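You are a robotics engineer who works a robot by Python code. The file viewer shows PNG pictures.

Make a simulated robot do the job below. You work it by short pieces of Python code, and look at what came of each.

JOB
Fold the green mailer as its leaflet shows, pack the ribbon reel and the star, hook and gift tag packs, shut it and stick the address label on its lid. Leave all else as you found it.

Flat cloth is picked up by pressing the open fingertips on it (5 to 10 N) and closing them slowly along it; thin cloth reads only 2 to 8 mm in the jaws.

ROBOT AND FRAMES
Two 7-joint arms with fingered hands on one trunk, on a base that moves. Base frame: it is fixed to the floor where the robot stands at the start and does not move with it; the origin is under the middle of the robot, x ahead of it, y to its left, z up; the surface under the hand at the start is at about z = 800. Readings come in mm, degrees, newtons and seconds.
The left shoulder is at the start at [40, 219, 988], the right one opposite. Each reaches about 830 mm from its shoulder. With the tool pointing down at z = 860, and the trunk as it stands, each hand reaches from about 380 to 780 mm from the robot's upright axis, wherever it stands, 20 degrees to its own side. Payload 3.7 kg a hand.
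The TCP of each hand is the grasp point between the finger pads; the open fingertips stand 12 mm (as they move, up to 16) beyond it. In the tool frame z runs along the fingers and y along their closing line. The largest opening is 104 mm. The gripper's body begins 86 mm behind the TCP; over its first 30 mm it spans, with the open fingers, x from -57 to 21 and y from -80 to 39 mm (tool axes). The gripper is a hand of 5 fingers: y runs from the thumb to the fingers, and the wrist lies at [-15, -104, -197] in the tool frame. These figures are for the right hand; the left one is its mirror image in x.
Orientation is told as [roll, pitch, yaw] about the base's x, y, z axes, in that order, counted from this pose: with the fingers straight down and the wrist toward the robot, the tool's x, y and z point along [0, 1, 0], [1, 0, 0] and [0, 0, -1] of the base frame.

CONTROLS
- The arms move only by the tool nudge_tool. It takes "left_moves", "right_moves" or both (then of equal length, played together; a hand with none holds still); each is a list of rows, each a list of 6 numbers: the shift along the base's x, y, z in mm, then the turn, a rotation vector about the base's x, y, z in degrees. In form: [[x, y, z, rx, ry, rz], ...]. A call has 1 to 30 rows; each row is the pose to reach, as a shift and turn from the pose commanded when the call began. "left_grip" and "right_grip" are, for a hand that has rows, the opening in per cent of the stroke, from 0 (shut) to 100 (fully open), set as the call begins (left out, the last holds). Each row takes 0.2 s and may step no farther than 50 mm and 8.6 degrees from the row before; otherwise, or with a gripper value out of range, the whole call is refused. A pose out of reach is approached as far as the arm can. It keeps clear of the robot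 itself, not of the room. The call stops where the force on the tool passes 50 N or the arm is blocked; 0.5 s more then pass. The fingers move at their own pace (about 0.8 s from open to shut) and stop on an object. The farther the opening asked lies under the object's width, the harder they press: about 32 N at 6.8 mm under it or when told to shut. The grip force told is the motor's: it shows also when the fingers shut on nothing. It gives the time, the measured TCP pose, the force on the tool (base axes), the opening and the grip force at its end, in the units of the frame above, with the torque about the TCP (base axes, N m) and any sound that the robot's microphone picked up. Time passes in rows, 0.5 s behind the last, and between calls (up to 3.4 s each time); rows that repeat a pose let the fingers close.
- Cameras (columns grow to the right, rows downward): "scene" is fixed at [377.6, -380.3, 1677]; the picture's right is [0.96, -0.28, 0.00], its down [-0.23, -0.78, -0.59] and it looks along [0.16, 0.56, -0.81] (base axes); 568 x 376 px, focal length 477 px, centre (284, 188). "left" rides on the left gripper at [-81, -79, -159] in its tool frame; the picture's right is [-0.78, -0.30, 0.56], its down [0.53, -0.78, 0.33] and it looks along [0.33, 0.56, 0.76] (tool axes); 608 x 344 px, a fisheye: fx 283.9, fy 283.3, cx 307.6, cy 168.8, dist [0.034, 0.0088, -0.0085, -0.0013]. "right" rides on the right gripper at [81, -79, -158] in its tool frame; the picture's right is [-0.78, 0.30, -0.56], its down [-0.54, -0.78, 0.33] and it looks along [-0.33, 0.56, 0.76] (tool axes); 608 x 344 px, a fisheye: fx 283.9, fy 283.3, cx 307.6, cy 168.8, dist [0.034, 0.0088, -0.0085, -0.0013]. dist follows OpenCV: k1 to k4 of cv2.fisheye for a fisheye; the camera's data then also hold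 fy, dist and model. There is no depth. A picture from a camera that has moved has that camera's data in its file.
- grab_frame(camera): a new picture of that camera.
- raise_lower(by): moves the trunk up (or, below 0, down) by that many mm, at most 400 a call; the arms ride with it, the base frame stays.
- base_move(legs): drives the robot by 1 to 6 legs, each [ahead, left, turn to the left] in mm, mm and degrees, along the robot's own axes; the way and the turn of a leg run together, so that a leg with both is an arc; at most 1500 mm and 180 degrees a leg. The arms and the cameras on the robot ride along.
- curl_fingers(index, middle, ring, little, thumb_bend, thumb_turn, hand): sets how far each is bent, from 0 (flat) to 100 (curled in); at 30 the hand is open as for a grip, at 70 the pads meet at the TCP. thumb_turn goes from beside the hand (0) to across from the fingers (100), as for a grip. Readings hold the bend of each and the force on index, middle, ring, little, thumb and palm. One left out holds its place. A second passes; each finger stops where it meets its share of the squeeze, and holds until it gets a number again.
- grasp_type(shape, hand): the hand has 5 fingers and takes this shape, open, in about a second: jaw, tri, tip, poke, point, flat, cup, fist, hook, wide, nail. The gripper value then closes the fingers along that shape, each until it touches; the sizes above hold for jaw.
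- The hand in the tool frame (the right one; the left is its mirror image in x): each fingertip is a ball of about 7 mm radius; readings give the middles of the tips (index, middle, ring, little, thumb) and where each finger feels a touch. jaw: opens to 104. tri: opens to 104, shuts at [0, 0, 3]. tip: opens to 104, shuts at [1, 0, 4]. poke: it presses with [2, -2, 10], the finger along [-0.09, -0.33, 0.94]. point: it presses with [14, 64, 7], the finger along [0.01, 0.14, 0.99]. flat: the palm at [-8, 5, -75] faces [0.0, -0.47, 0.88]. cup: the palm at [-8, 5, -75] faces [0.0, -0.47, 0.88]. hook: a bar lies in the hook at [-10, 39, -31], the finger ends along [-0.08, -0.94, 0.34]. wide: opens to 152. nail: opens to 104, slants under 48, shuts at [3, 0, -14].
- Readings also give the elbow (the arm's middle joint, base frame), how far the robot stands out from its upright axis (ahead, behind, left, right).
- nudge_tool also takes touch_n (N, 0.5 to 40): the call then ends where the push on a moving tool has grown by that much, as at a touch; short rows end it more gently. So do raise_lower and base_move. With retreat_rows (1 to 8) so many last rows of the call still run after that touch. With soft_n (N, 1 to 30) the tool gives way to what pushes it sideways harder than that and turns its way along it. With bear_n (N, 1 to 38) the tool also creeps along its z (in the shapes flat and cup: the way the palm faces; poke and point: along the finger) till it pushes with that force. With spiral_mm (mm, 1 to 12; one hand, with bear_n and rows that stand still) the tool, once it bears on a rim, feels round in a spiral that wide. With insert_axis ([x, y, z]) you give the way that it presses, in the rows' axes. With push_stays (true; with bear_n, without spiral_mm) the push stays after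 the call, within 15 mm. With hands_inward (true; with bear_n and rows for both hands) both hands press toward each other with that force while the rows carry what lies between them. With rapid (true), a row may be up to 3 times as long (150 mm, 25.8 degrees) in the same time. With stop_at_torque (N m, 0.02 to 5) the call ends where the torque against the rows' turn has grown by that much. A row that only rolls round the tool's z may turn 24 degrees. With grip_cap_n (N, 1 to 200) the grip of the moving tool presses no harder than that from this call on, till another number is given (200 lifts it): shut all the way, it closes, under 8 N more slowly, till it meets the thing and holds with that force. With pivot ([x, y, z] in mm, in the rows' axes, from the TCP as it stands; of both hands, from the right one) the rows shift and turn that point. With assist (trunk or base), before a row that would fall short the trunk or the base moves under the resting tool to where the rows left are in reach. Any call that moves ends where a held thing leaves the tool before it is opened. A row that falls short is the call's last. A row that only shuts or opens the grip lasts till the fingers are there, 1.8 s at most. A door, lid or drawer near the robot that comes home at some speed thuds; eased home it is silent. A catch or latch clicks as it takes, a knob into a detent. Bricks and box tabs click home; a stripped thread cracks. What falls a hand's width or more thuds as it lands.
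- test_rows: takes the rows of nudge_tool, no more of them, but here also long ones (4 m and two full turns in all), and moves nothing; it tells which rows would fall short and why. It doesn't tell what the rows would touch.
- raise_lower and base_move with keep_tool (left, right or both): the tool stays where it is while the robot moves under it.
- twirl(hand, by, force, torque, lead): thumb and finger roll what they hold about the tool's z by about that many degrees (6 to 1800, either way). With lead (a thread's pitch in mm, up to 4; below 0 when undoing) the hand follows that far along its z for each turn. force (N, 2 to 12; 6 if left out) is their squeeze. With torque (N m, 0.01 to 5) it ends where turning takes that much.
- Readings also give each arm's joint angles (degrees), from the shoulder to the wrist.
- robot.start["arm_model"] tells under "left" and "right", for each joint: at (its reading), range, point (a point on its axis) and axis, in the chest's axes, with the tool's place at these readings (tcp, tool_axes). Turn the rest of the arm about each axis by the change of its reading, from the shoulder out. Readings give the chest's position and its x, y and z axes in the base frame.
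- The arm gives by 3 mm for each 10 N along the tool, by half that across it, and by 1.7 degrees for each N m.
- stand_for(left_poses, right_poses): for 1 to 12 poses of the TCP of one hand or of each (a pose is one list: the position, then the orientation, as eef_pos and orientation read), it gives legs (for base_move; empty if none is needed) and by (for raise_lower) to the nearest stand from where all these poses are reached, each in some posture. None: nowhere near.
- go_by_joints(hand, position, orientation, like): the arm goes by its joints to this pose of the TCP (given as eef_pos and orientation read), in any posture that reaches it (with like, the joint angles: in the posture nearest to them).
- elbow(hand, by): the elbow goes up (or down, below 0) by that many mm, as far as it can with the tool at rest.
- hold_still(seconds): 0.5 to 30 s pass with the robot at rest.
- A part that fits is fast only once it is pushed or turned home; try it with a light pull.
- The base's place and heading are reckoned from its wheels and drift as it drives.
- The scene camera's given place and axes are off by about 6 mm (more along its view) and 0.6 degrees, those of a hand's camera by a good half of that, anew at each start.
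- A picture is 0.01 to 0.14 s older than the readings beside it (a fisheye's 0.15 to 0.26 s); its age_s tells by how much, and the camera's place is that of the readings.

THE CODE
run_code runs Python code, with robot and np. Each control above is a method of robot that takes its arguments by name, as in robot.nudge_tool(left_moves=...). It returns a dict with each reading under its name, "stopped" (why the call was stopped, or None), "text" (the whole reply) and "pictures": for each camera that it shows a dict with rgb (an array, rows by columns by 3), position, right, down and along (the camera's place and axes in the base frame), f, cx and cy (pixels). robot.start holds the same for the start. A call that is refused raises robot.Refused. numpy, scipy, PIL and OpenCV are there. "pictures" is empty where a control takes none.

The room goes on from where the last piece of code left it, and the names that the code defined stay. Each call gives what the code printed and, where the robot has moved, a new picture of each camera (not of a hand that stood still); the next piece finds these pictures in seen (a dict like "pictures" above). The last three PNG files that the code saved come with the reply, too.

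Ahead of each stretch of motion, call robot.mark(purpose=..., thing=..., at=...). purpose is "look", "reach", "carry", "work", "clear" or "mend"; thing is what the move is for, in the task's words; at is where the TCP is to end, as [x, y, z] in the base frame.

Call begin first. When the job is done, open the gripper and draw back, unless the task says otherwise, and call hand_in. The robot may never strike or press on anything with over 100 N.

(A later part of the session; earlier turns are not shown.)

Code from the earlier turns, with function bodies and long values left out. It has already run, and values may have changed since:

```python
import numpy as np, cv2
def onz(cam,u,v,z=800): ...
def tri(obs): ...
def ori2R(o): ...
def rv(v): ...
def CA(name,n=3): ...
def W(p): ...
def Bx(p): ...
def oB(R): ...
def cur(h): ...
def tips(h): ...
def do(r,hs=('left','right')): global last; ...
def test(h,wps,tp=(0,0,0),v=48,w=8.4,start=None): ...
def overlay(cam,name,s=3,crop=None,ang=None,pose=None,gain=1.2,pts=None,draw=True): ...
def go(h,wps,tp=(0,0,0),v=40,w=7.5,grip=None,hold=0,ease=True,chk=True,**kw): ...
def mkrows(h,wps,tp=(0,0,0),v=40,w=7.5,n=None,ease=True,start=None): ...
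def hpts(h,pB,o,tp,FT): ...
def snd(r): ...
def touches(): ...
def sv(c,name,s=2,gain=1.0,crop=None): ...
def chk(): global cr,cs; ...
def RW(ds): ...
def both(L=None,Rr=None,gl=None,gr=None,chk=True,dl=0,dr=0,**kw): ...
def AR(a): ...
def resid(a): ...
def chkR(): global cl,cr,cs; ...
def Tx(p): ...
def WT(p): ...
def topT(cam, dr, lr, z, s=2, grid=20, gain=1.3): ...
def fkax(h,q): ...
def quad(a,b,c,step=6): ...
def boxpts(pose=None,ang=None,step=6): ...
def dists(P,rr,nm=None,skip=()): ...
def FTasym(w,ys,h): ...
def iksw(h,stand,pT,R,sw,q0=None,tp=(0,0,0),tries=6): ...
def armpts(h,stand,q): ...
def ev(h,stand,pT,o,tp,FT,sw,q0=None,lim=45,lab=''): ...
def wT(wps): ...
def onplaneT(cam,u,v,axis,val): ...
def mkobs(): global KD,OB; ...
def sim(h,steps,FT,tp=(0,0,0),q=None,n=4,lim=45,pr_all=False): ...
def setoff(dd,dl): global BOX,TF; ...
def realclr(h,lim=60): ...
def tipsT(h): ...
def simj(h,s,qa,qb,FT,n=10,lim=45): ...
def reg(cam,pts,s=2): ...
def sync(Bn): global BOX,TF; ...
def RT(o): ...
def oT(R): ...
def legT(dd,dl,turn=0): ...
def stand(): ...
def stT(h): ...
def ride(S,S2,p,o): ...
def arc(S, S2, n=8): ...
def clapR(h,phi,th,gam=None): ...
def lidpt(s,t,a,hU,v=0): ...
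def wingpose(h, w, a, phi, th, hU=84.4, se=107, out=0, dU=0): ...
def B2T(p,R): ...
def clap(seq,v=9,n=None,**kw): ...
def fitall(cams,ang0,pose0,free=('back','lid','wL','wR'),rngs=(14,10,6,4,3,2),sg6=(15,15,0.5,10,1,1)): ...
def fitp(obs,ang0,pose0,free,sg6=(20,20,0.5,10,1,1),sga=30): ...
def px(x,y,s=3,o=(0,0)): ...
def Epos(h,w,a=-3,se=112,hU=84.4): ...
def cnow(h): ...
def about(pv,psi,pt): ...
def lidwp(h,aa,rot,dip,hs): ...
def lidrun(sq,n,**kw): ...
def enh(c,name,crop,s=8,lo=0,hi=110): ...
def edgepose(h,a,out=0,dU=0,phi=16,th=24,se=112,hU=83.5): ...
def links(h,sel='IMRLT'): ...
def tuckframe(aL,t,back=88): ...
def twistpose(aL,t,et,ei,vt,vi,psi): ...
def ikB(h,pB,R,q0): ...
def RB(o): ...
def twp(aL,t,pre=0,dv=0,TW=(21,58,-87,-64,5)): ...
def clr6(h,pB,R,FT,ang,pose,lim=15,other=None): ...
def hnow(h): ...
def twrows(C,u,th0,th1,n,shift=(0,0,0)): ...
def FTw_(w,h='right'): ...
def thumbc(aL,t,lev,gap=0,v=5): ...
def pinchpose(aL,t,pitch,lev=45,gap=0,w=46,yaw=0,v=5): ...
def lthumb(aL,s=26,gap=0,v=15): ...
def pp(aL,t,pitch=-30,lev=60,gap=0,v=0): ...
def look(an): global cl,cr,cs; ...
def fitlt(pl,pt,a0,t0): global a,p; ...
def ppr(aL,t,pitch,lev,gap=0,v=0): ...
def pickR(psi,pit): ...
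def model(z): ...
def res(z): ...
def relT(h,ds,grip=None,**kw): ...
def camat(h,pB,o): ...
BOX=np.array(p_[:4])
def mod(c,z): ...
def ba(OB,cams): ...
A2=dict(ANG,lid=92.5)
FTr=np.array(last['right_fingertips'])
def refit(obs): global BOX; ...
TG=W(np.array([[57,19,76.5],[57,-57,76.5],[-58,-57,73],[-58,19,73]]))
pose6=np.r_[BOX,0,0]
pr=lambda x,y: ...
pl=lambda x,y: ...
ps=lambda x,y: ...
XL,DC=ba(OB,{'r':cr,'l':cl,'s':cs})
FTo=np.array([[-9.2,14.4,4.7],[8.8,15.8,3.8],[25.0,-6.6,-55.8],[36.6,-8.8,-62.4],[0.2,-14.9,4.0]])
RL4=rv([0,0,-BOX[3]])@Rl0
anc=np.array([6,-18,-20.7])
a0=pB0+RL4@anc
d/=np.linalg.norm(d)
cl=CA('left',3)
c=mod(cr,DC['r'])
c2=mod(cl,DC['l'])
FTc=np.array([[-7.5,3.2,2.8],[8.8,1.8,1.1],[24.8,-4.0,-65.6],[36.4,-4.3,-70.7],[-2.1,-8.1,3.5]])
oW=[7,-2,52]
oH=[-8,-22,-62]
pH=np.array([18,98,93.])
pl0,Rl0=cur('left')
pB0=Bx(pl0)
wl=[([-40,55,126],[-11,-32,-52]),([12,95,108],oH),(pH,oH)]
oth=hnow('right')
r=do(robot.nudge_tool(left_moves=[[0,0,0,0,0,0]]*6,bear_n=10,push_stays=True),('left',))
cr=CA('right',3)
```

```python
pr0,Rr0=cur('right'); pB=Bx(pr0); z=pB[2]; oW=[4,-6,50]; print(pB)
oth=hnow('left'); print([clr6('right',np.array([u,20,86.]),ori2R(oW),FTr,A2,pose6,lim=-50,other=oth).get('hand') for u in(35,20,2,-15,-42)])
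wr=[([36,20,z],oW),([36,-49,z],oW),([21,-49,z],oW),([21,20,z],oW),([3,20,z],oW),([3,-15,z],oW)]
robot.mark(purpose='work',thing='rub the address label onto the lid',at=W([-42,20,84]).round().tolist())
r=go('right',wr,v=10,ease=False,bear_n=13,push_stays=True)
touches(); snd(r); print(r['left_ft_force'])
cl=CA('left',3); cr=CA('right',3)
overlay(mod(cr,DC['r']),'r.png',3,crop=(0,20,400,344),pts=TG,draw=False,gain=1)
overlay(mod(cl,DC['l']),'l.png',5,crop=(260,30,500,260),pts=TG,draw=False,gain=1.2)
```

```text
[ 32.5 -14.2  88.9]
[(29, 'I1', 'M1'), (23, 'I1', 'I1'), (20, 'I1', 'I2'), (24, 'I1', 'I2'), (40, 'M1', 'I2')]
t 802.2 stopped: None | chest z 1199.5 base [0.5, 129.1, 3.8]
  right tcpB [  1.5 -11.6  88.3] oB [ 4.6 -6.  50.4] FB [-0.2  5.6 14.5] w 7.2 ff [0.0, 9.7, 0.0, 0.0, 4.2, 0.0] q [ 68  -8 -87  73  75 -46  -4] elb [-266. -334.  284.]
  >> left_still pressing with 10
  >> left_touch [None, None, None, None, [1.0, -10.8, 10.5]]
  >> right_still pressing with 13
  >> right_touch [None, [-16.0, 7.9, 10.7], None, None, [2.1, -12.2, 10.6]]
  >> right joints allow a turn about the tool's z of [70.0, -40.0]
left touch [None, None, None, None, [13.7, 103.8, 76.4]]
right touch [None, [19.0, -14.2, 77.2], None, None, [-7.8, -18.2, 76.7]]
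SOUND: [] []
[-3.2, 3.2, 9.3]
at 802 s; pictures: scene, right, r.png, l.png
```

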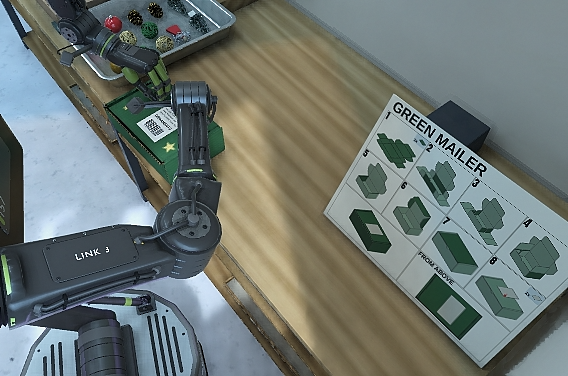

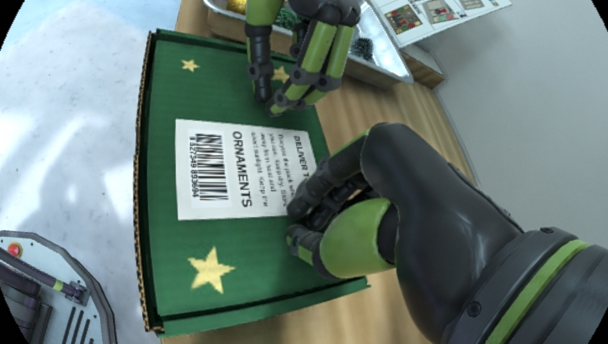

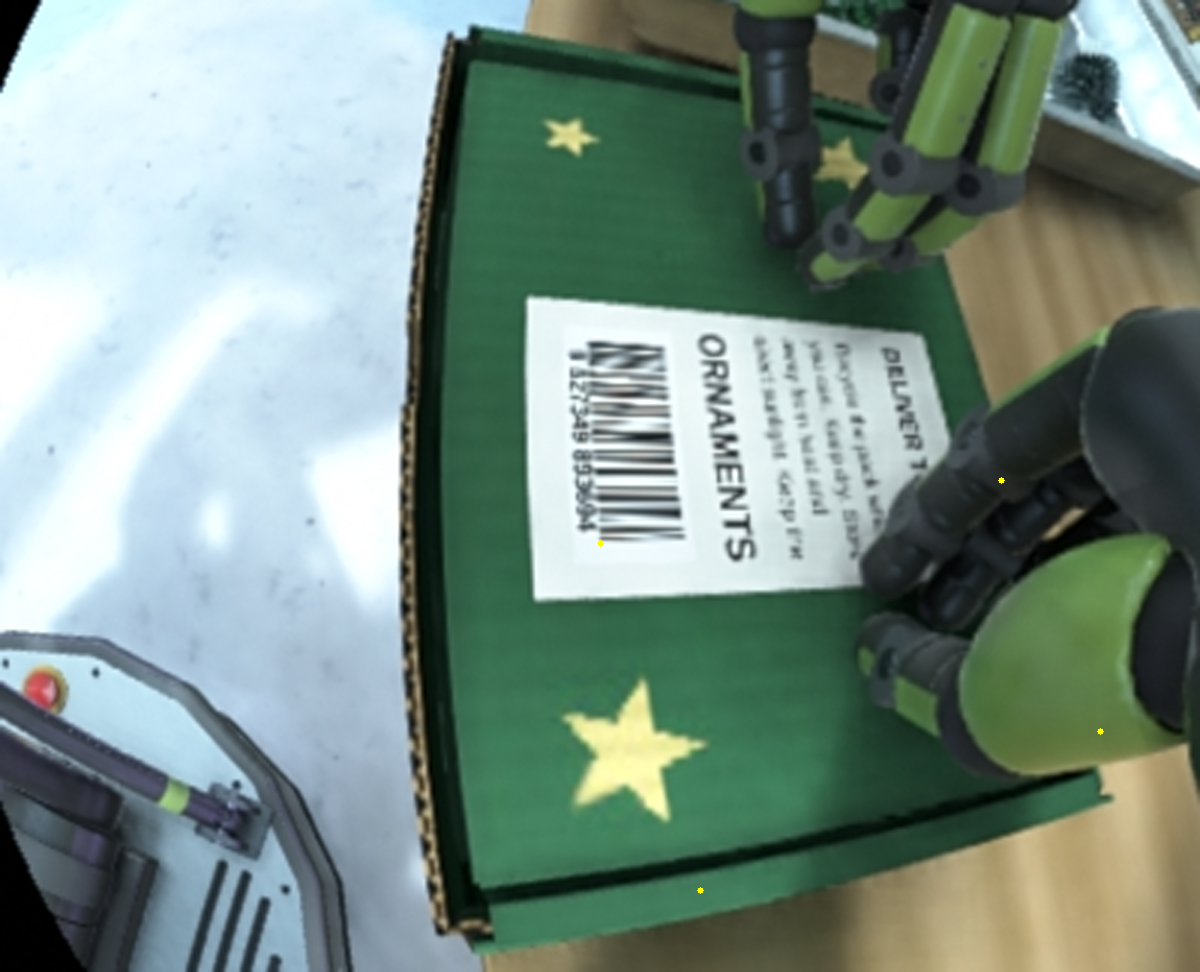

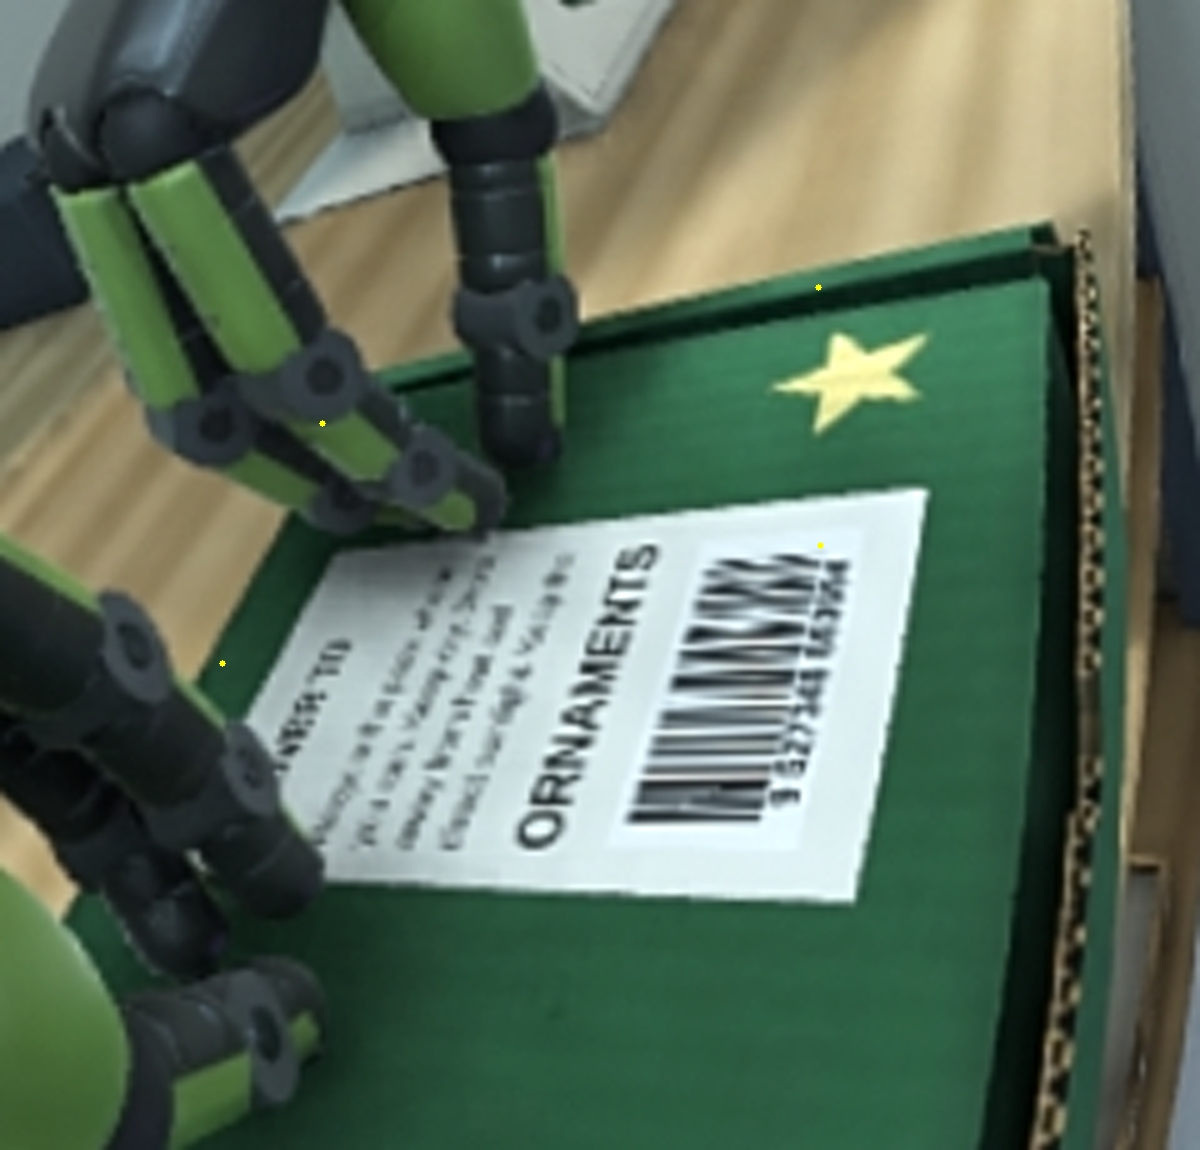

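```python
cs=CA('scene',4); sv(cs,'s.png',6,1.2,crop=(70,40,240,200))
c=mod(cr,DC['r']); c2=mod(cl,DC['l']); pl=lambda x,y:px(x,y,5,(260,30))
f=lambda uv,z:Bx(onz(c,*uv,802.5+z))
obs={'sFL':f(pr(569,136),75),'sFR':f(pr(634,751),72.5)}
print(obs,Bx(tri([(c,*pr(634,751)),(c2,*pl(857,380))])[0]))
LBw=[onz(c,*pr(*uv),802.5+z) for uv,z in[((527,296),74),((536,601),73),((922,335),77.5)]]
cw=[onz(c,*pr(*uv),802.5+z) for uv,z in[((1112,797),77),((480,955),77),((470,27),79)]]
refit(obs); pose6=np.r_[BOX,0,0]
TG=W(np.array([[57,19,76.5],[57,-57,76.5],[-58,-57,73],[-58,19,73]]))
print('label',Bx(np.array(LBw)).round(1)); print('box',Bx(np.array(cw)).round(1))
print('corners T',Tx(W(np.array([[-81,124,0],[-81,-124,0],[81,-124,0],[81,124,0]]))).round())
for h in('left','right'): print(h,Bx(cur(h)[0]).round(1),oB(cur(h)[1]).round(1))
touches()
# table edge from the right camera
print([Tx(onz(c,*pr(*uv),800)).round() for uv in[(530,10),(483,965)]])
overlay(c,'r.png',2)
```

```text
{'sFL': array([-46.3, 139.6,  75. ]), 'sFR': array([-62.3, -26.2,  72.5])} [-63.1 -26.1  70.8]
shift [-8.8 54.6] -6.4 res [[0.0, 0.2], [-0.0, -0.2]]
BOX T [60. 21.  2.] 5.1
label [[-58.3  22.8  74. ]
 [-60.3 -53.3  73. ]
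 [ 55.4  19.4  77.5]]
box [[  74.7 -121.7   77. ]
 [ -81.8 -120.9   77. ]
 [ -79.1  118.4   79. ]]
corners T [[ -32.  138.    2.]
 [ -10. -109.    2.]
 [ 152.  -95.    2.]
 [ 130.  152.    2.]]
left [20.7 46.7 90.2] [ -7.9 -22.  -55.6]
right [ 17.7 -64.6  88.3] [ 4.6 -6.  56.8]
left touch [None, None, None, None, [16.9, 51.4, 76.4]]
right touch [None, [35.3, -65.3, 77.2], None, None, [9.1, -72.3, 76.7]]
[array([ -9., 264.,   0.]), array([  -6., -116.,    0.])]
at 802 s; pictures: s.png, r.png
```

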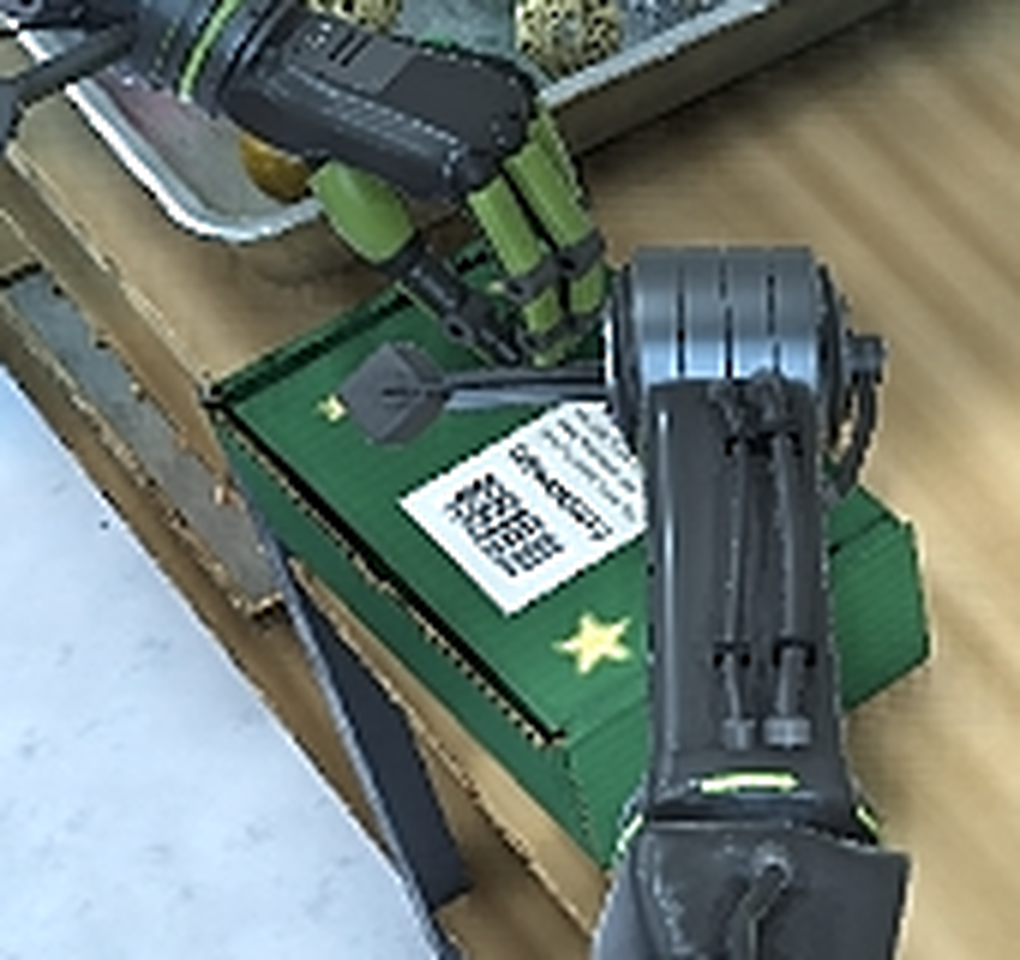

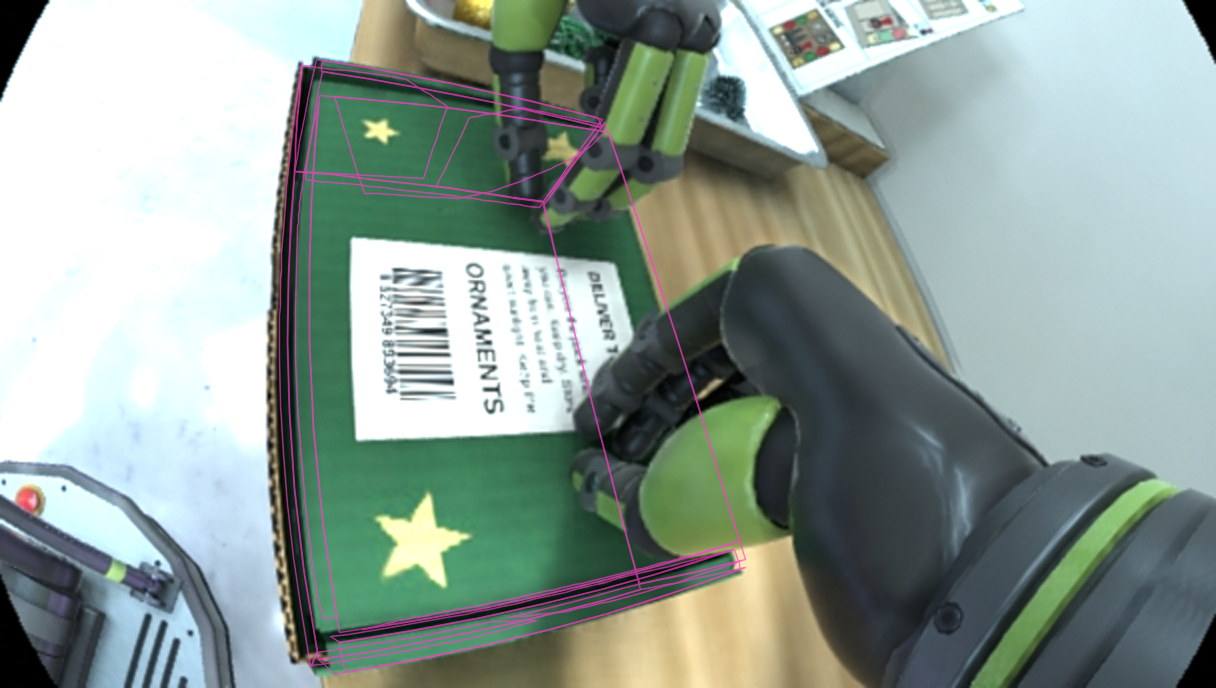

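```python
FTr=np.array([[5.3,11.1,3.7],[-11.3,10.2,4.6],[-27.6,11.3,0.4],[-43.2,13.1,-11.2],[-1.5,-10.3,2.8]])
for o in[(0,-15,25),(0,-25,15),(0,-25,5),(0,-35,10),(0,-20,0)]:
    P,r_,nm=hpts('right',np.array([0,0,35.]),o,(0,0,0),FTr); m=(P[:,2]-r_<80); e=(P[:,0]+r_)
    out={}
    for i in np.argsort(-e*m)[:25]:
        if nm[i][0] not in out: out[nm[i][0]]=(nm[i],round(e[i]),P[i,1:].round().tolist())
    print(o,out,'low',(P[:,2]-r_).min().round())
    test('right',[([-20,-55,115],(4,-8,50)),([-115,0,110],o),([-120,8,35],o),([-40,8,35],o)])
```

```text
(0, -15, 25) {'R': ('R1', 41, [-16.0, 83.0]), 'L': ('L2', 36, [-36.0, 69.0]), 'M': ('M1', 34, [-0.0, 79.0])} low 22.0
every row is in reach
right fingertips at the last pose, as now bent (base frame): [[285.0, 458.0, 832.0], [300.0, 448.0, 832.0], [313.0, 438.0, 836.0], [325.0, 428.0, 848.0], [280.0, 438.0, 829.0]]
(0, -25, 15) {'R': ('R2', 30, [-23.0, 60.0]), 'M': ('M2', 26, [-7.0, 56.0]), 'L': ('L3', 25, [-40.0, 51.0])} low 21.0
right hand would fall short: row 6, 7, 8, 9 (row 6: the arm would meet the robot's body; short by 5.0 mm and 3.0 degrees; another posture of the arm reaches the last pose; with assist the robot looks for a place from which the rows are in reach)
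right fingertips at the last pose, as now bent (base frame): [[288.0, 457.0, 834.0], [300.0, 446.0, 834.0], [311.0, 432.0, 838.0], [319.0, 419.0, 850.0], [279.0, 440.0, 828.0]]
(0, -25, 5) {'R': ('R2', 26, [-26.0, 60.0]), 'M': ('M2', 25, [-10.0, 56.0]), 'I': ('I2', 24, [8.0, 57.0])} low 21.0
right hand would fall short: row 7, 8, 9, 10, 11 (row 7: the arm would meet the robot's body; short by 13.0 mm and 8.0 degrees; no clear posture reaches the last pose from here; it does with the base 0.0 mm ahead and 100.0 to the left; it does with the tool turned by [2.0, 14.0, 4.0] degrees about the base axes; with assist the robot looks for a place from which the rows are in reach)
right fingertips at the last pose, as now bent (base frame): [[290.0, 456.0, 834.0], [300.0, 443.0, 834.0], [308.0, 428.0, 838.0], [314.0, 414.0, 850.0], [278.0, 440.0, 828.0]]
(0, -35, 10) {'R': ('R2', 24, [-26.0, 62.0]), 'M': ('M2', 22, [-9.0, 58.0]), 'I': ('I2', 19, [8.0, 59.0]), 'L': ('L3', 19, [-42.0, 52.0])} low 19.0
right hand would fall short: row 7, 8, 9, 10, 11 (row 7: the arm would meet the robot's body; short by 15.0 mm and 9.0 degrees; the last pose is in reach with the trunk moved by -150.0 mm; with assist the robot looks for a place from which the rows are in reach)
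right fingertips at the last pose, as now bent (base frame): [[288.0, 457.0, 836.0], [300.0, 444.0, 836.0], [309.0, 429.0, 840.0], [314.0, 415.0, 851.0], [280.0, 441.0, 827.0]]
(0, -20, 0) {'I': ('I1', 27, [8.0, 81.0]), 'M': ('M1', 27, [-11.0, 81.0]), 'R': ('R1', 27, [-28.0, 84.0])} low 21.0
right hand would fall short: row 7, 8, 9, 10, 11 (row 7: the arm would meet the robot's body; short by 11.0 mm and 7.0 degrees; no clear posture reaches the last pose from here; it does with the base 0.0 mm ahead and 100.0 to the left; it does with the tool turned by [12.0, 7.0, 5.0] degrees about the base axes; with assist the robot looks for a place from which the rows are in reach)
right fingertips at the last pose, as now bent (base frame): [[290.0, 456.0, 833.0], [300.0, 442.0, 833.0], [307.0, 426.0, 837.0], [312.0, 412.0, 849.0], [278.0, 441.0, 829.0]]
at 802 s; pictures: scene
```

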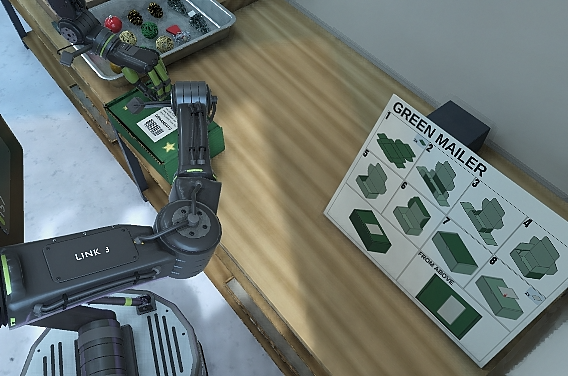

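```python
oQ=[0,-20,28]
P,r_,nm=hpts('right',np.array([0,0,30.]),oQ,(0,0,0),FTr); m=(P[:,2]-r_<80); e=(P[:,0]+r_); i=np.argmax(e*m); ex=e[i]; print(nm[i],ex,P[i].round(), 'maxU all',e.max())
pr0=Bx(cur('right')[0]); pl0=Bx(cur('left')[0]); oL0=oB(cur('left')[1])
u0=-88-ex-10; v0=-P[i,1]
wr=[(pr0+[-4,2,18],(4,-7,55)),([-60,-25,120],(2,-13,42)),([u0+8,v0-6,108],oQ),([u0,v0,75],oQ),([u0,v0,32],oQ)]
wl=[(pl0+[2,4,20],oL0),([72,95,122],oH)]
print([clr6('right',np.array(p,float),ori2R(o),FTr,A2,pose6,lim=12) for p,o in wr])
n=16; R_=mkrows('right',wr,n=n); L_=mkrows('left',wl,n=10)
robot.mark(purpose='mend',thing='push the green mailer back from the table edge',at=W([u0+72,v0,32]).round().tolist())
r=both(L_,R_)
cr=CA('right',3); overlay(mod(cr,DC['r']),'r.png',2,gain=1)
```

```text
R1 38.007936649746455 [ 29. -17.  79.] maxU all 38.007936649746455
[{}, {}, {}, {}, {'front': (12, 'R1', [-161, 0])}]
Traceback (most recent call last):
  File "code504", line 10, in <module>
    r=both(L_,R_)
  File "code272", line 10, in both
    if chk: okrows(h,x)
            ~~~~~~^^^^^
  File "code33", line 4, in okrows
    if 'every row is in reach' not in t: raise RuntimeError(t)
                                         ^^^^^^^^^^^^^^^^^^^^^
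RuntimeError: right hand would fall short: row 12, 13, 14, 15, 16 (row 12: the arm would meet the robot's body; short by 12.0 mm and 1.0 degrees; another posture of the arm reaches the last pose; with assist the robot looks for a place from which the rows are in reach)
right fingertips at the last pose, as now bent (base frame): [[197.0, 418.0, 830.0], [212.0, 409.0, 830.0], [225.0, 399.0, 834.0], [237.0, 389.0, 846.0], [193.0, 398.0, 826.0]]
at 802 s; pictures: scene
```

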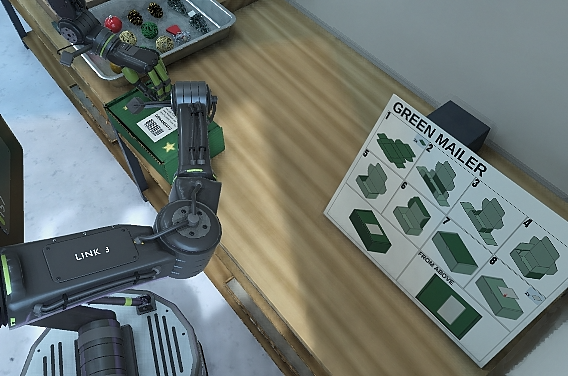

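```python
for oQ in[(0,-12,35),(0,-15,50),(-10,-20,50),(-15,-20,60),(-15,-25,45),(-10,-10,57)]:
    P,r_,nm=hpts('right',np.array([0,0,35.]),oQ,(0,0,0),FTr); m=(P[:,2]-r_<80); e=(P[:,0]+r_-0.07*(76-P[:,2])); i=np.argmax(e*m); ex=e[i]
    u0=-86-ex-8; v0=-P[i,1]-2
    wr=[(pr0+[-4,2,18],(4,-7,55)),([u0+8,v0-6,112],oQ),([u0,v0,75],oQ),([u0,v0,35],oQ),([u0+68,v0,35],oQ)]
    t=robot.test_rows(right_moves=mkrows('right',wr,n=20).round(2).tolist())['text'].split('\n')[0][:140]
    print(oQ,nm[i],round(ex),P[i].round(),'maxU',(P[:,0]+r_).max().round(),t)
```

```text
(0, -12, 35) R1 46 [36. -9. 81.] maxU 45.0 every row is in reach
(0, -15, 50) L2 48 [ 40. -22.  87.] maxU 49.0 every row is in reach
(-10, -20, 50) L3 41 [ 35. -22.  57.] maxU 42.0 every row is in reach
(-15, -20, 60) L3 42 [ 36. -15.  60.] maxU 43.0 every row is in reach
(-15, -25, 45) L3 35 [ 29. -26.  60.] maxU 36.0 right hand would fall short: row 12, 13, 14, 15, 16, 17 (row 12: the arm would meet the robot's body; short by 10.0 mm and 2.0 degrees; anot
(-10, -10, 57) L2 46 [ 38. -11.  75.] maxU 46.0 every row is in reach
at 802 s; pictures: scene
```

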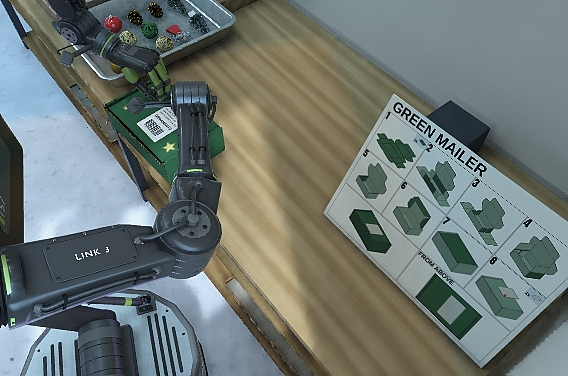

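```python
oQ=[-10,-17,52]
P,r_,nm=hpts('right',np.array([0,0,35.]),oQ,(0,0,0),FTr); m=(P[:,2]-r_<80); e=(P[:,0]+r_-0.07*(76-P[:,2])); i=np.argmax(e*m); ex=e[i]; print(nm[i],ex,P[i].round(),(P[:,0]+r_).max())
u0=-87-ex-11; v0=-P[i,1]-2
wr=[(pr0+[-4,2,20],(3,-7,56)),([-70,-15,118],(-5,-13,54)),([u0,v0,102],oQ)]
wl=[(pl0+[2,4,20],oL0),([72,95,122],oH)]
n=10; R_=mkrows('right',wr,n=n); L_=mkrows('left',wl,n=n)
robot.mark(purpose='mend',thing='push the green mailer back from the table edge',at=W([u0+72,v0,35]).round().tolist())
r=both(L_,R_)
cr=CA('right',3); cl=CA('left',3); overlay(mod(cr,DC['r']),'r.png',2,gain=1); overlay(mod(cl,DC['l']),'l.png',3,crop=(250,20,600,344),gain=1.2,pts=TG,draw=False)
print(tips('right').round())
```

```text
L2 42.09306093737176 [ 34. -18.  76.] 43.36937716044248
t 805.1 stopped: None | chest z 1198.8 base [0.5, 129.0, 3.8]
  left tcpB [ 72.   94.7 122.1] oB [ -8.2 -22.1 -62.1] FB [ 0.1 -0.5  0.7] w 5.4 ff [0.0, 0.1, 0.0, 0.0, 0.0, 0.0] q [-41 131 -38 101  67  63  30] elb [-72. 212. 537.]
  right tcpB [-139.7   11.2   98.3] oB [-10.  -15.9  51.4] FB [ 0.3  0.7 -0.4] w 5.2 ff [0.0, 0.0, 0.1, 0.0, 0.0, 0.0] q [ 47  -9 -95 112  10 -71  39] elb [-264. -384.  188.]
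  >> left joints allow a turn about the tool's z of [360.0, -90.0]
  >> right joints allow a turn about the tool's z of [0.0, -90.0]
[[-137.   23.   96.]
 [-124.   13.   99.]
 [-112.    2.  106.]
 [-103.   -8.  120.]
 [-146.    3.   91.]]
at 805 s; pictures: scene, right, left, r.png, l.png
```

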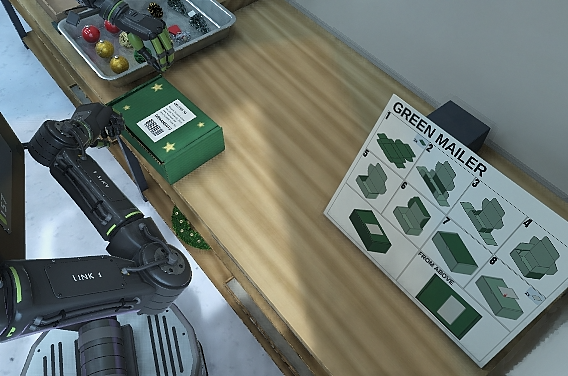

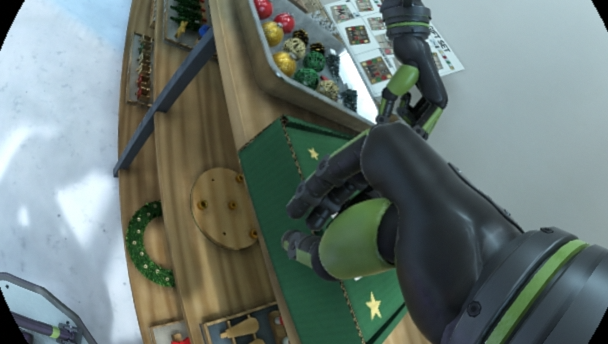

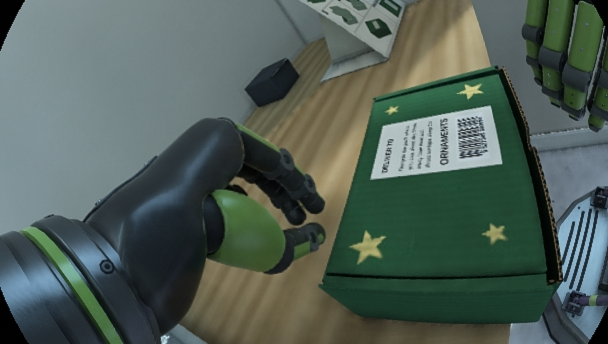

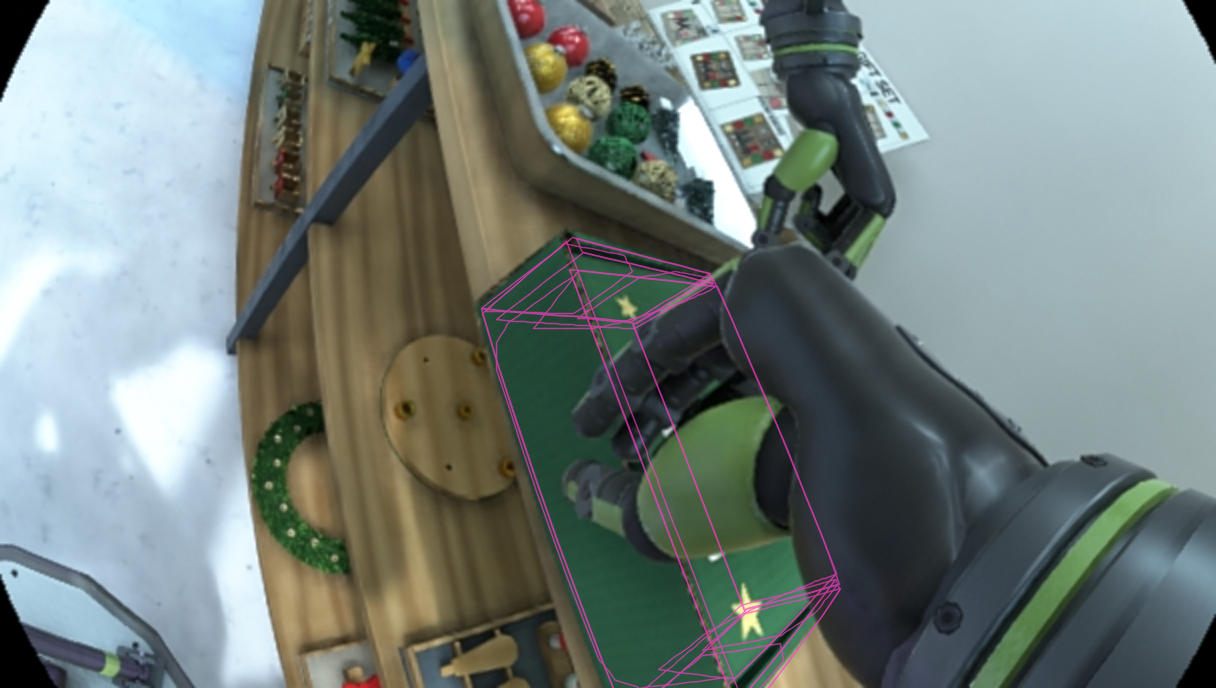

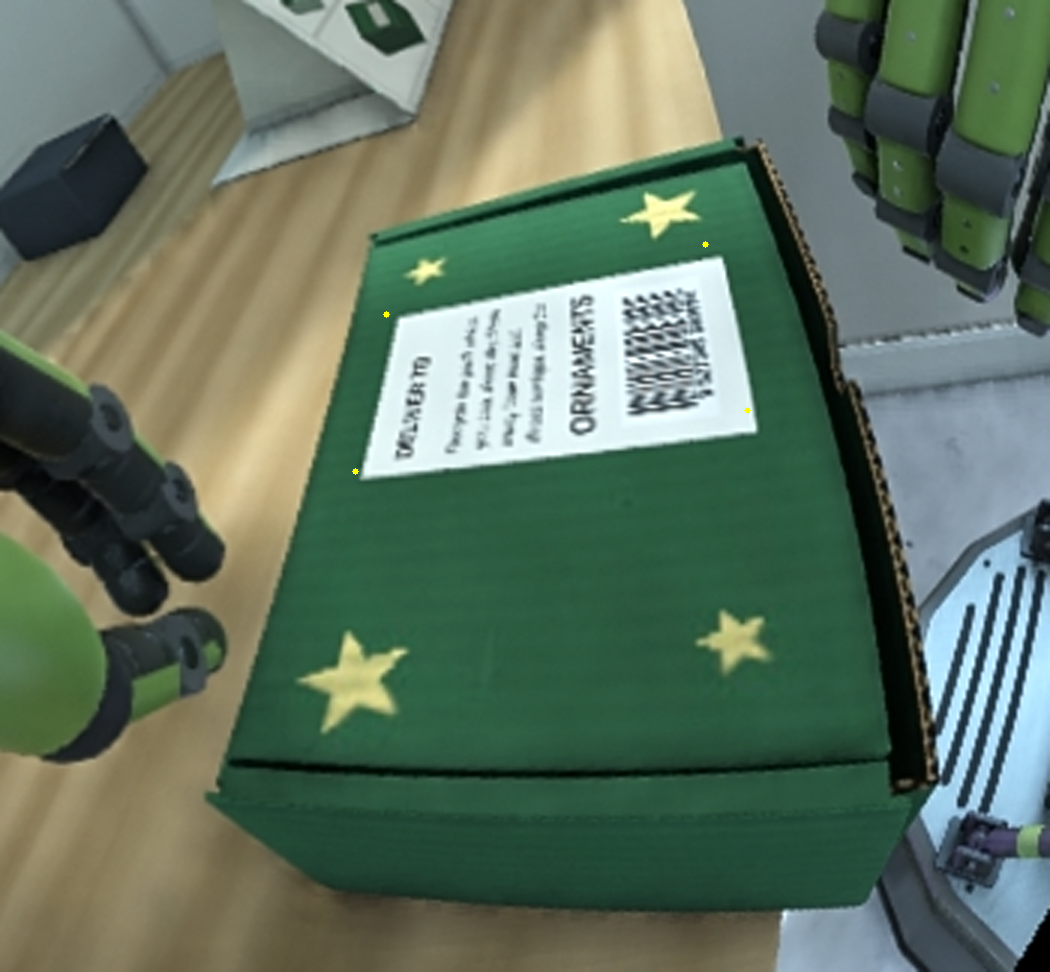

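```python
pr0,Rr0=cur('right'); pr0=Bx(pr0); oQ=oB(Rr0).tolist()
wr=[([-141,13,70],oQ),([-139,15,40],oQ),([-125,15,36],oQ),([-66,12,36],oQ)]
rows=mkrows('right',wr,v=12); print(len(rows),robot.test_rows(right_moves=rows.round(2).tolist())['text'][:200])
r=go('right',wr,v=12)
touches(); snd(r)
cs=CA('scene',3); cl=CA('left',3); sv(cs,'s.png',6,1.2,crop=(90,40,260,200)); sv(cl,'l.png',3,1.2,crop=(200,20,550,344))
```

```text
13 every row is in reach
right fingertips at the last pose, as now bent (base frame): [[253.0, 452.0, 836.0], [270.0, 448.0, 839.0], [285.0, 445.0, 846.0], [298.0, 441.0, 860.0], [256.0, 429.0, 832.0]]
t 808.2 stopped: None | chest z 1198.4 base [0.5, 129.0, 3.8]
  right tcpB [-64.4  12.4  35. ] oB [-10.3 -16.1  51.4] FB [-0.5  0.5  0. ] w 5.1 ff [0.1, 0.0, 0.0, 0.7, 0.0, 0.0] q [ 41 -10 -89  92  11 -54  26] elb [-283. -373.  166.]
  >> right_touch [None, None, None, [-48.4, 20.0, -17.1], None]
  >> right joints allow a turn about the tool's z of [10.0, -70.0]
right touch [None, None, None, [-22.0, -5.9, 65.0], None]
SOUND: [] []
at 808 s; pictures: scene, right, s.png, l.png
```

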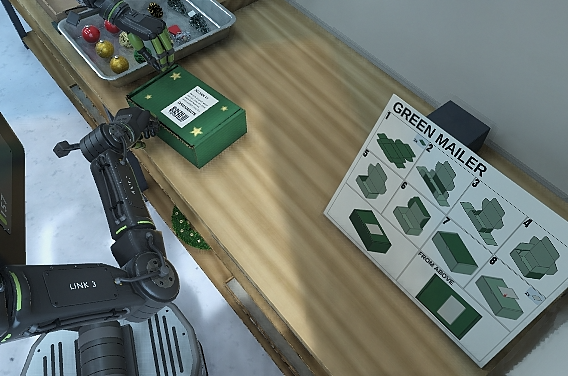

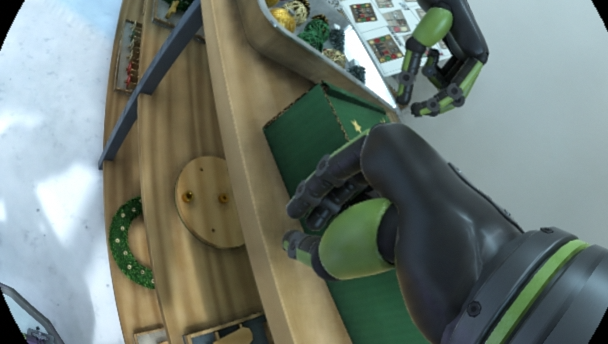

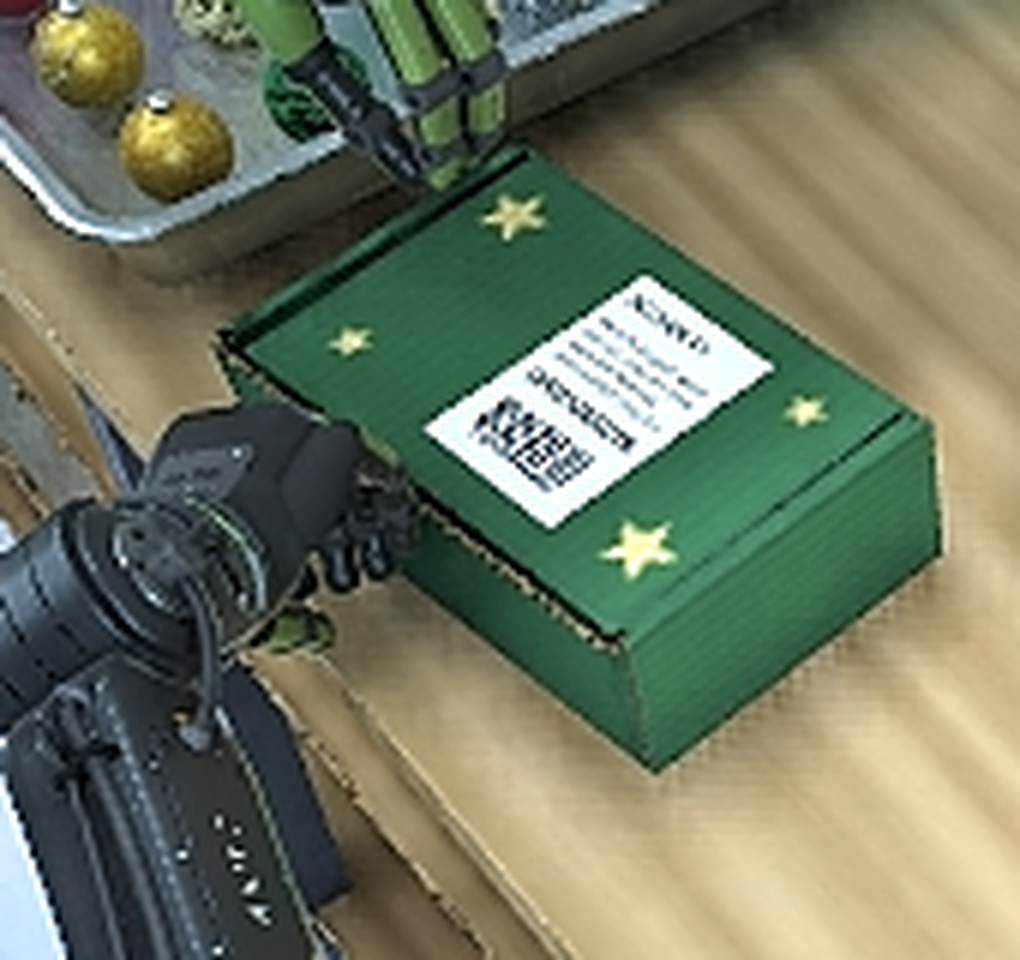

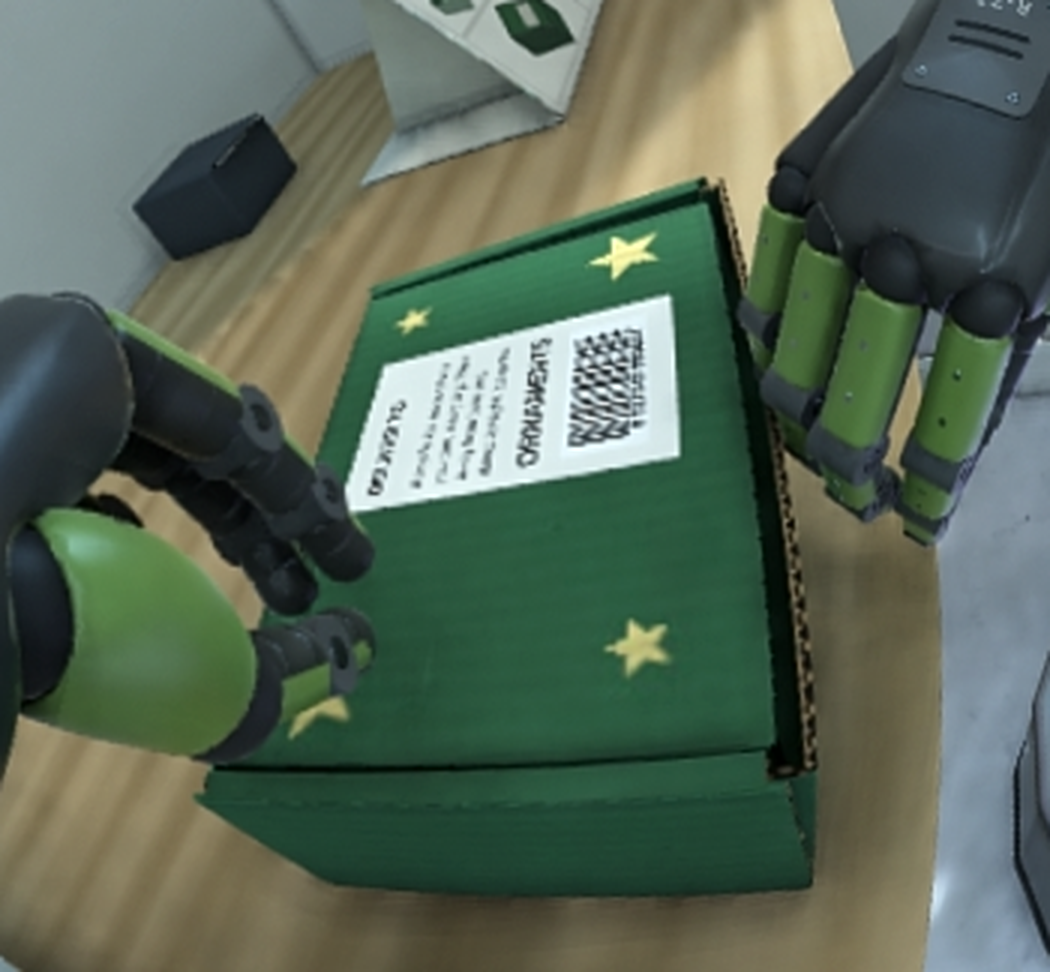

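```python
c2=mod(cl,DC['l']); pl=lambda x,y:px(x,y,3,(200,20)); f=lambda uv,z:Bx(onz(c2,*uv,802.5+z))
Lw=[onz(c2,*pl(*uv),802.5+z) for uv,z in[((670,295),73.5),((680,457),74.5),((384,365),76.5),((349,514),77.5)]]
refit({'sFL':f(pl(639,646),75),'sFR':f(pl(624,255),72.5),'sBR':f(pl(413,320),76)}); pose6=np.r_[BOX,0,0]
TG=W(np.array([[57,19,76.5],[57,-57,76.5],[-58,-57,73],[-58,19,73]]))
print(Bx(np.array(Lw)).round(1)); print('corners T',Tx(W(np.array([[-81,124,0],[-81,-124,0],[81,-124,0],[81,124,0]]))).round())
for h in('left','right'): print(h,Bx(cur(h)[0]).round(1),oB(cur(h)[1]).round(1))
oW=[4,-6,52]
test('right',[([-135,10,45],oQ),([-130,12,112],oQ),([-42,22,104],oW),([-42,22,86],oW),([-42,-48,86],oW),([21,22,86],oW),([21,-48,86],oW),([36,22,86],oW)])
```

```text
shift [62.8  2.4] 3.6 res [[-0.5, 1.9], [1.5, -1.2], [-1.1, -0.7]]
BOX T [122.  29.   2.] 8.7
[[-59.1 -53.   73.5]
 [-58.3  23.1  74.5]
 [ 55.2 -57.1  76.5]
 [ 50.7  20.7  77.5]]
corners T [[  24.  140.    2.]
 [  61. -105.    2.]
 [ 221.  -81.    2.]
 [ 184.  164.    2.]]
left [ 14.7  91.9 121.8] [ -8.3 -22.  -65.6]
right [-126.3   18.1   35. ] [-10.3 -16.1  47.8]
right hand would fall short: row 8, 9, 10, 11 (row 8: joint 2 at its end (1 is at the shoulder); short by 43.0 mm and 0.0 degrees; no clear posture reaches the last pose from here; it does with the base 71.0 mm ahead and 71.0 to the left; it does with the tool turned by [19.0, -23.0, -4.0] degrees about the base axes; with assist the robot looks for a place from which the rows are in reach)
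right fingertips at the last pose, as now bent (base frame): [[385.0, 543.0, 887.0], [402.0, 542.0, 886.0], [419.0, 541.0, 888.0], [434.0, 541.0, 899.0], [389.0, 522.0, 885.0]]
at 808 s; pictures: scene
```

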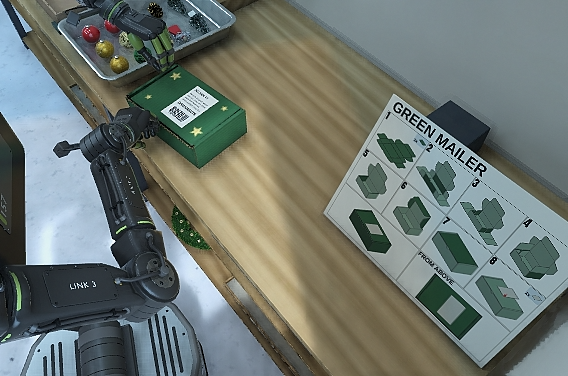

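```python
def T_(h,w): 
    rows=mkrows(h,w,n=30,ease=False); return robot.test_rows(**{h+'_moves':rows.round(2).tolist()})['text'].split('\n')[0][:110]
for oW in[(4,-6,52),(4,-6,70),(4,-6,85),(10,-6,70),(10,-20,55),(15,-28,55)]:
    t=FTr@ori2R(oW).T; print(oW,t[[0,1,2,4]].round(1).tolist())
    for u in(-40,-20,5,25,40):
        print('   ',u,T_('right',[([-130,12,112],oQ),([u,22,104],oW),([u,22,86],oW),([u,-48,86],oW)]))
```

```text
(4, -6, 52) [[2.6, 12.4, -2.1], [15.2, 1.7, -4.3], [28.7, -7.9, -1.1], [-5.1, -8.6, -4.0]]
    -40 every row is in reach
    -20 right hand would fall short: row 20, 21, 22, 23, 24 (row 20: joint 2 at its end (1 is at the shoulder); short 
    5 right hand would fall short: row 20, 21, 22, 23, 24, 25, 26 (row 20: joint 2 at its end (1 is at the shoulder)
    25 right hand would fall short: row 18, 19, 20, 21, 22, 23, 24, 25, 26, 27, 28, 29 (row 18: the arm would meet th
    40 right hand would fall short: row 18, 19, 20, 21, 22, 23, 24, 25, 26, 27, 28, 29, 30 (row 18: joint 2 at its en
(4, -6, 70) [[-1.3, 12.6, -2.1], [14.0, 6.3, -4.3], [29.8, 1.4, -1.1], [-2.2, -9.8, -4.0]]
    -40 right hand would fall short: row 20, 21, 22, 23, 24, 25 (row 20: joint 2 at its end (1 is at the shoulder); sh
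    -20 right hand would fall short: row 19, 20, 21, 22, 23, 24, 25, 26, 27 (row 19: joint 2 at its end (1 is at the s
    5 right hand would fall short: row 18, 19, 20, 21, 22, 23, 24, 25, 26, 27, 28, 29, 30 (row 18: joint 2 at its en
    25 right hand would fall short: row 18, 19, 20, 21, 22, 23, 24, 25, 26, 27, 28, 29, 30 (row 18: joint 2 at its en
    40 right hand would fall short: row 17, 18, 19, 20, 21, 22, 23, 24, 25, 26, 27, 28, 29, 30 (row 17: joint 2 at it
(4, -6, 85) [[-4.5, 11.8, -2.1], [11.8, 9.7, -4.3], [28.4, 9.0, -1.1], [0.4, -10.0, -4.0]]
    -40 right hand would fall short: row 19, 20, 21, 22, 23, 24, 25, 26, 27, 28, 29 (row 19: joint 2 at its end (1 is 
    -20 right hand would fall short: row 18, 19, 20, 21, 22, 23, 24, 25, 26, 27, 28, 29, 30 (row 18: joint 2 at its en
    5 right hand would fall short: row 17, 18, 19, 20, 21, 22, 23, 24, 25, 26, 27, 28, 29, 30 (row 17: joint 2 at it
    25 right hand would fall short: row 17, 18, 19, 20, 21, 22, 23, 24, 25, 26, 27, 28, 29, 30 (row 17: joint 2 at it
    40 right hand would fall short: row 17, 18, 19, 20, 21, 22, 23, 24, 25, 26, 27, 28, 29, 30 (row 17: joint 2 at it
(10, -6, 70) [[-1.6, 12.6, -1.5], [13.4, 6.6, -5.4], [29.5, 1.8, -4.0], [-2.5, -9.7, -4.1]]
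    -40 right hand would fall short: row 20, 21, 22, 23, 24, 25, 26 (row 20: joint 2 at its end (1 is at the shoulder)
    -20 right hand would fall short: row 19, 20, 21, 22, 23, 24, 25, 26, 27, 28, 29 (row 19: joint 2 at its end (1 is 
    5 right hand would fall short: row 18, 19, 20, 21, 22, 23, 24, 25, 26, 27, 28, 29, 30 (row 18: joint 2 at its en
    25 right hand would fall short: row 17, 18, 19, 20, 21, 22, 23, 24, 25, 26, 27, 28, 29, 30 (row 17: joint 2 at it
    40 right hand would fall short: row 17, 18, 19, 20, 21, 22, 23, 24, 25, 26, 27, 28, 29, 30 (row 17: joint 2 at it
(10, -20, 55) [[1.7, 12.7, 1.2], [15.2, 3.7, -2.6], [29.3, -5.4, -1.0], [-4.1, -7.7, -6.4]]
    -40 every row is in reach
    -20 every row is in reach
    5 right hand would fall short: row 22, 23, 24 (row 22: the arm would meet the robot's body; short by 7.0 mm and 
    25 right hand would fall short: row 21, 22, 23, 24, 25, 26, 27 (row 21: joint 2 at its end (1 is at the shoulder)
    40 right hand would fall short: row 20, 21, 22, 23, 24, 25, 26, 27, 28, 29 (row 20: joint 2 at its end (1 is at t
(15, -28, 55) [[1.2, 12.4, 3.3], [15.1, 4.6, -1.7], [29.5, -4.2, -1.3], [-3.8, -6.7, -7.6]]
    -40 every row is in reach
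    -20 every row is in reach
    5 every row is in reach
    25 right hand would fall short: row 20, 21, 22, 23, 24, 25, 26, 27, 28 (row 20: the arm would meet the robot's bo
    40 right hand would fall short: row 20, 21, 22, 23, 24, 25, 26, 27, 28, 29, 30 (row 20: the arm would meet the ro
at 808 s; pictures: scene
```

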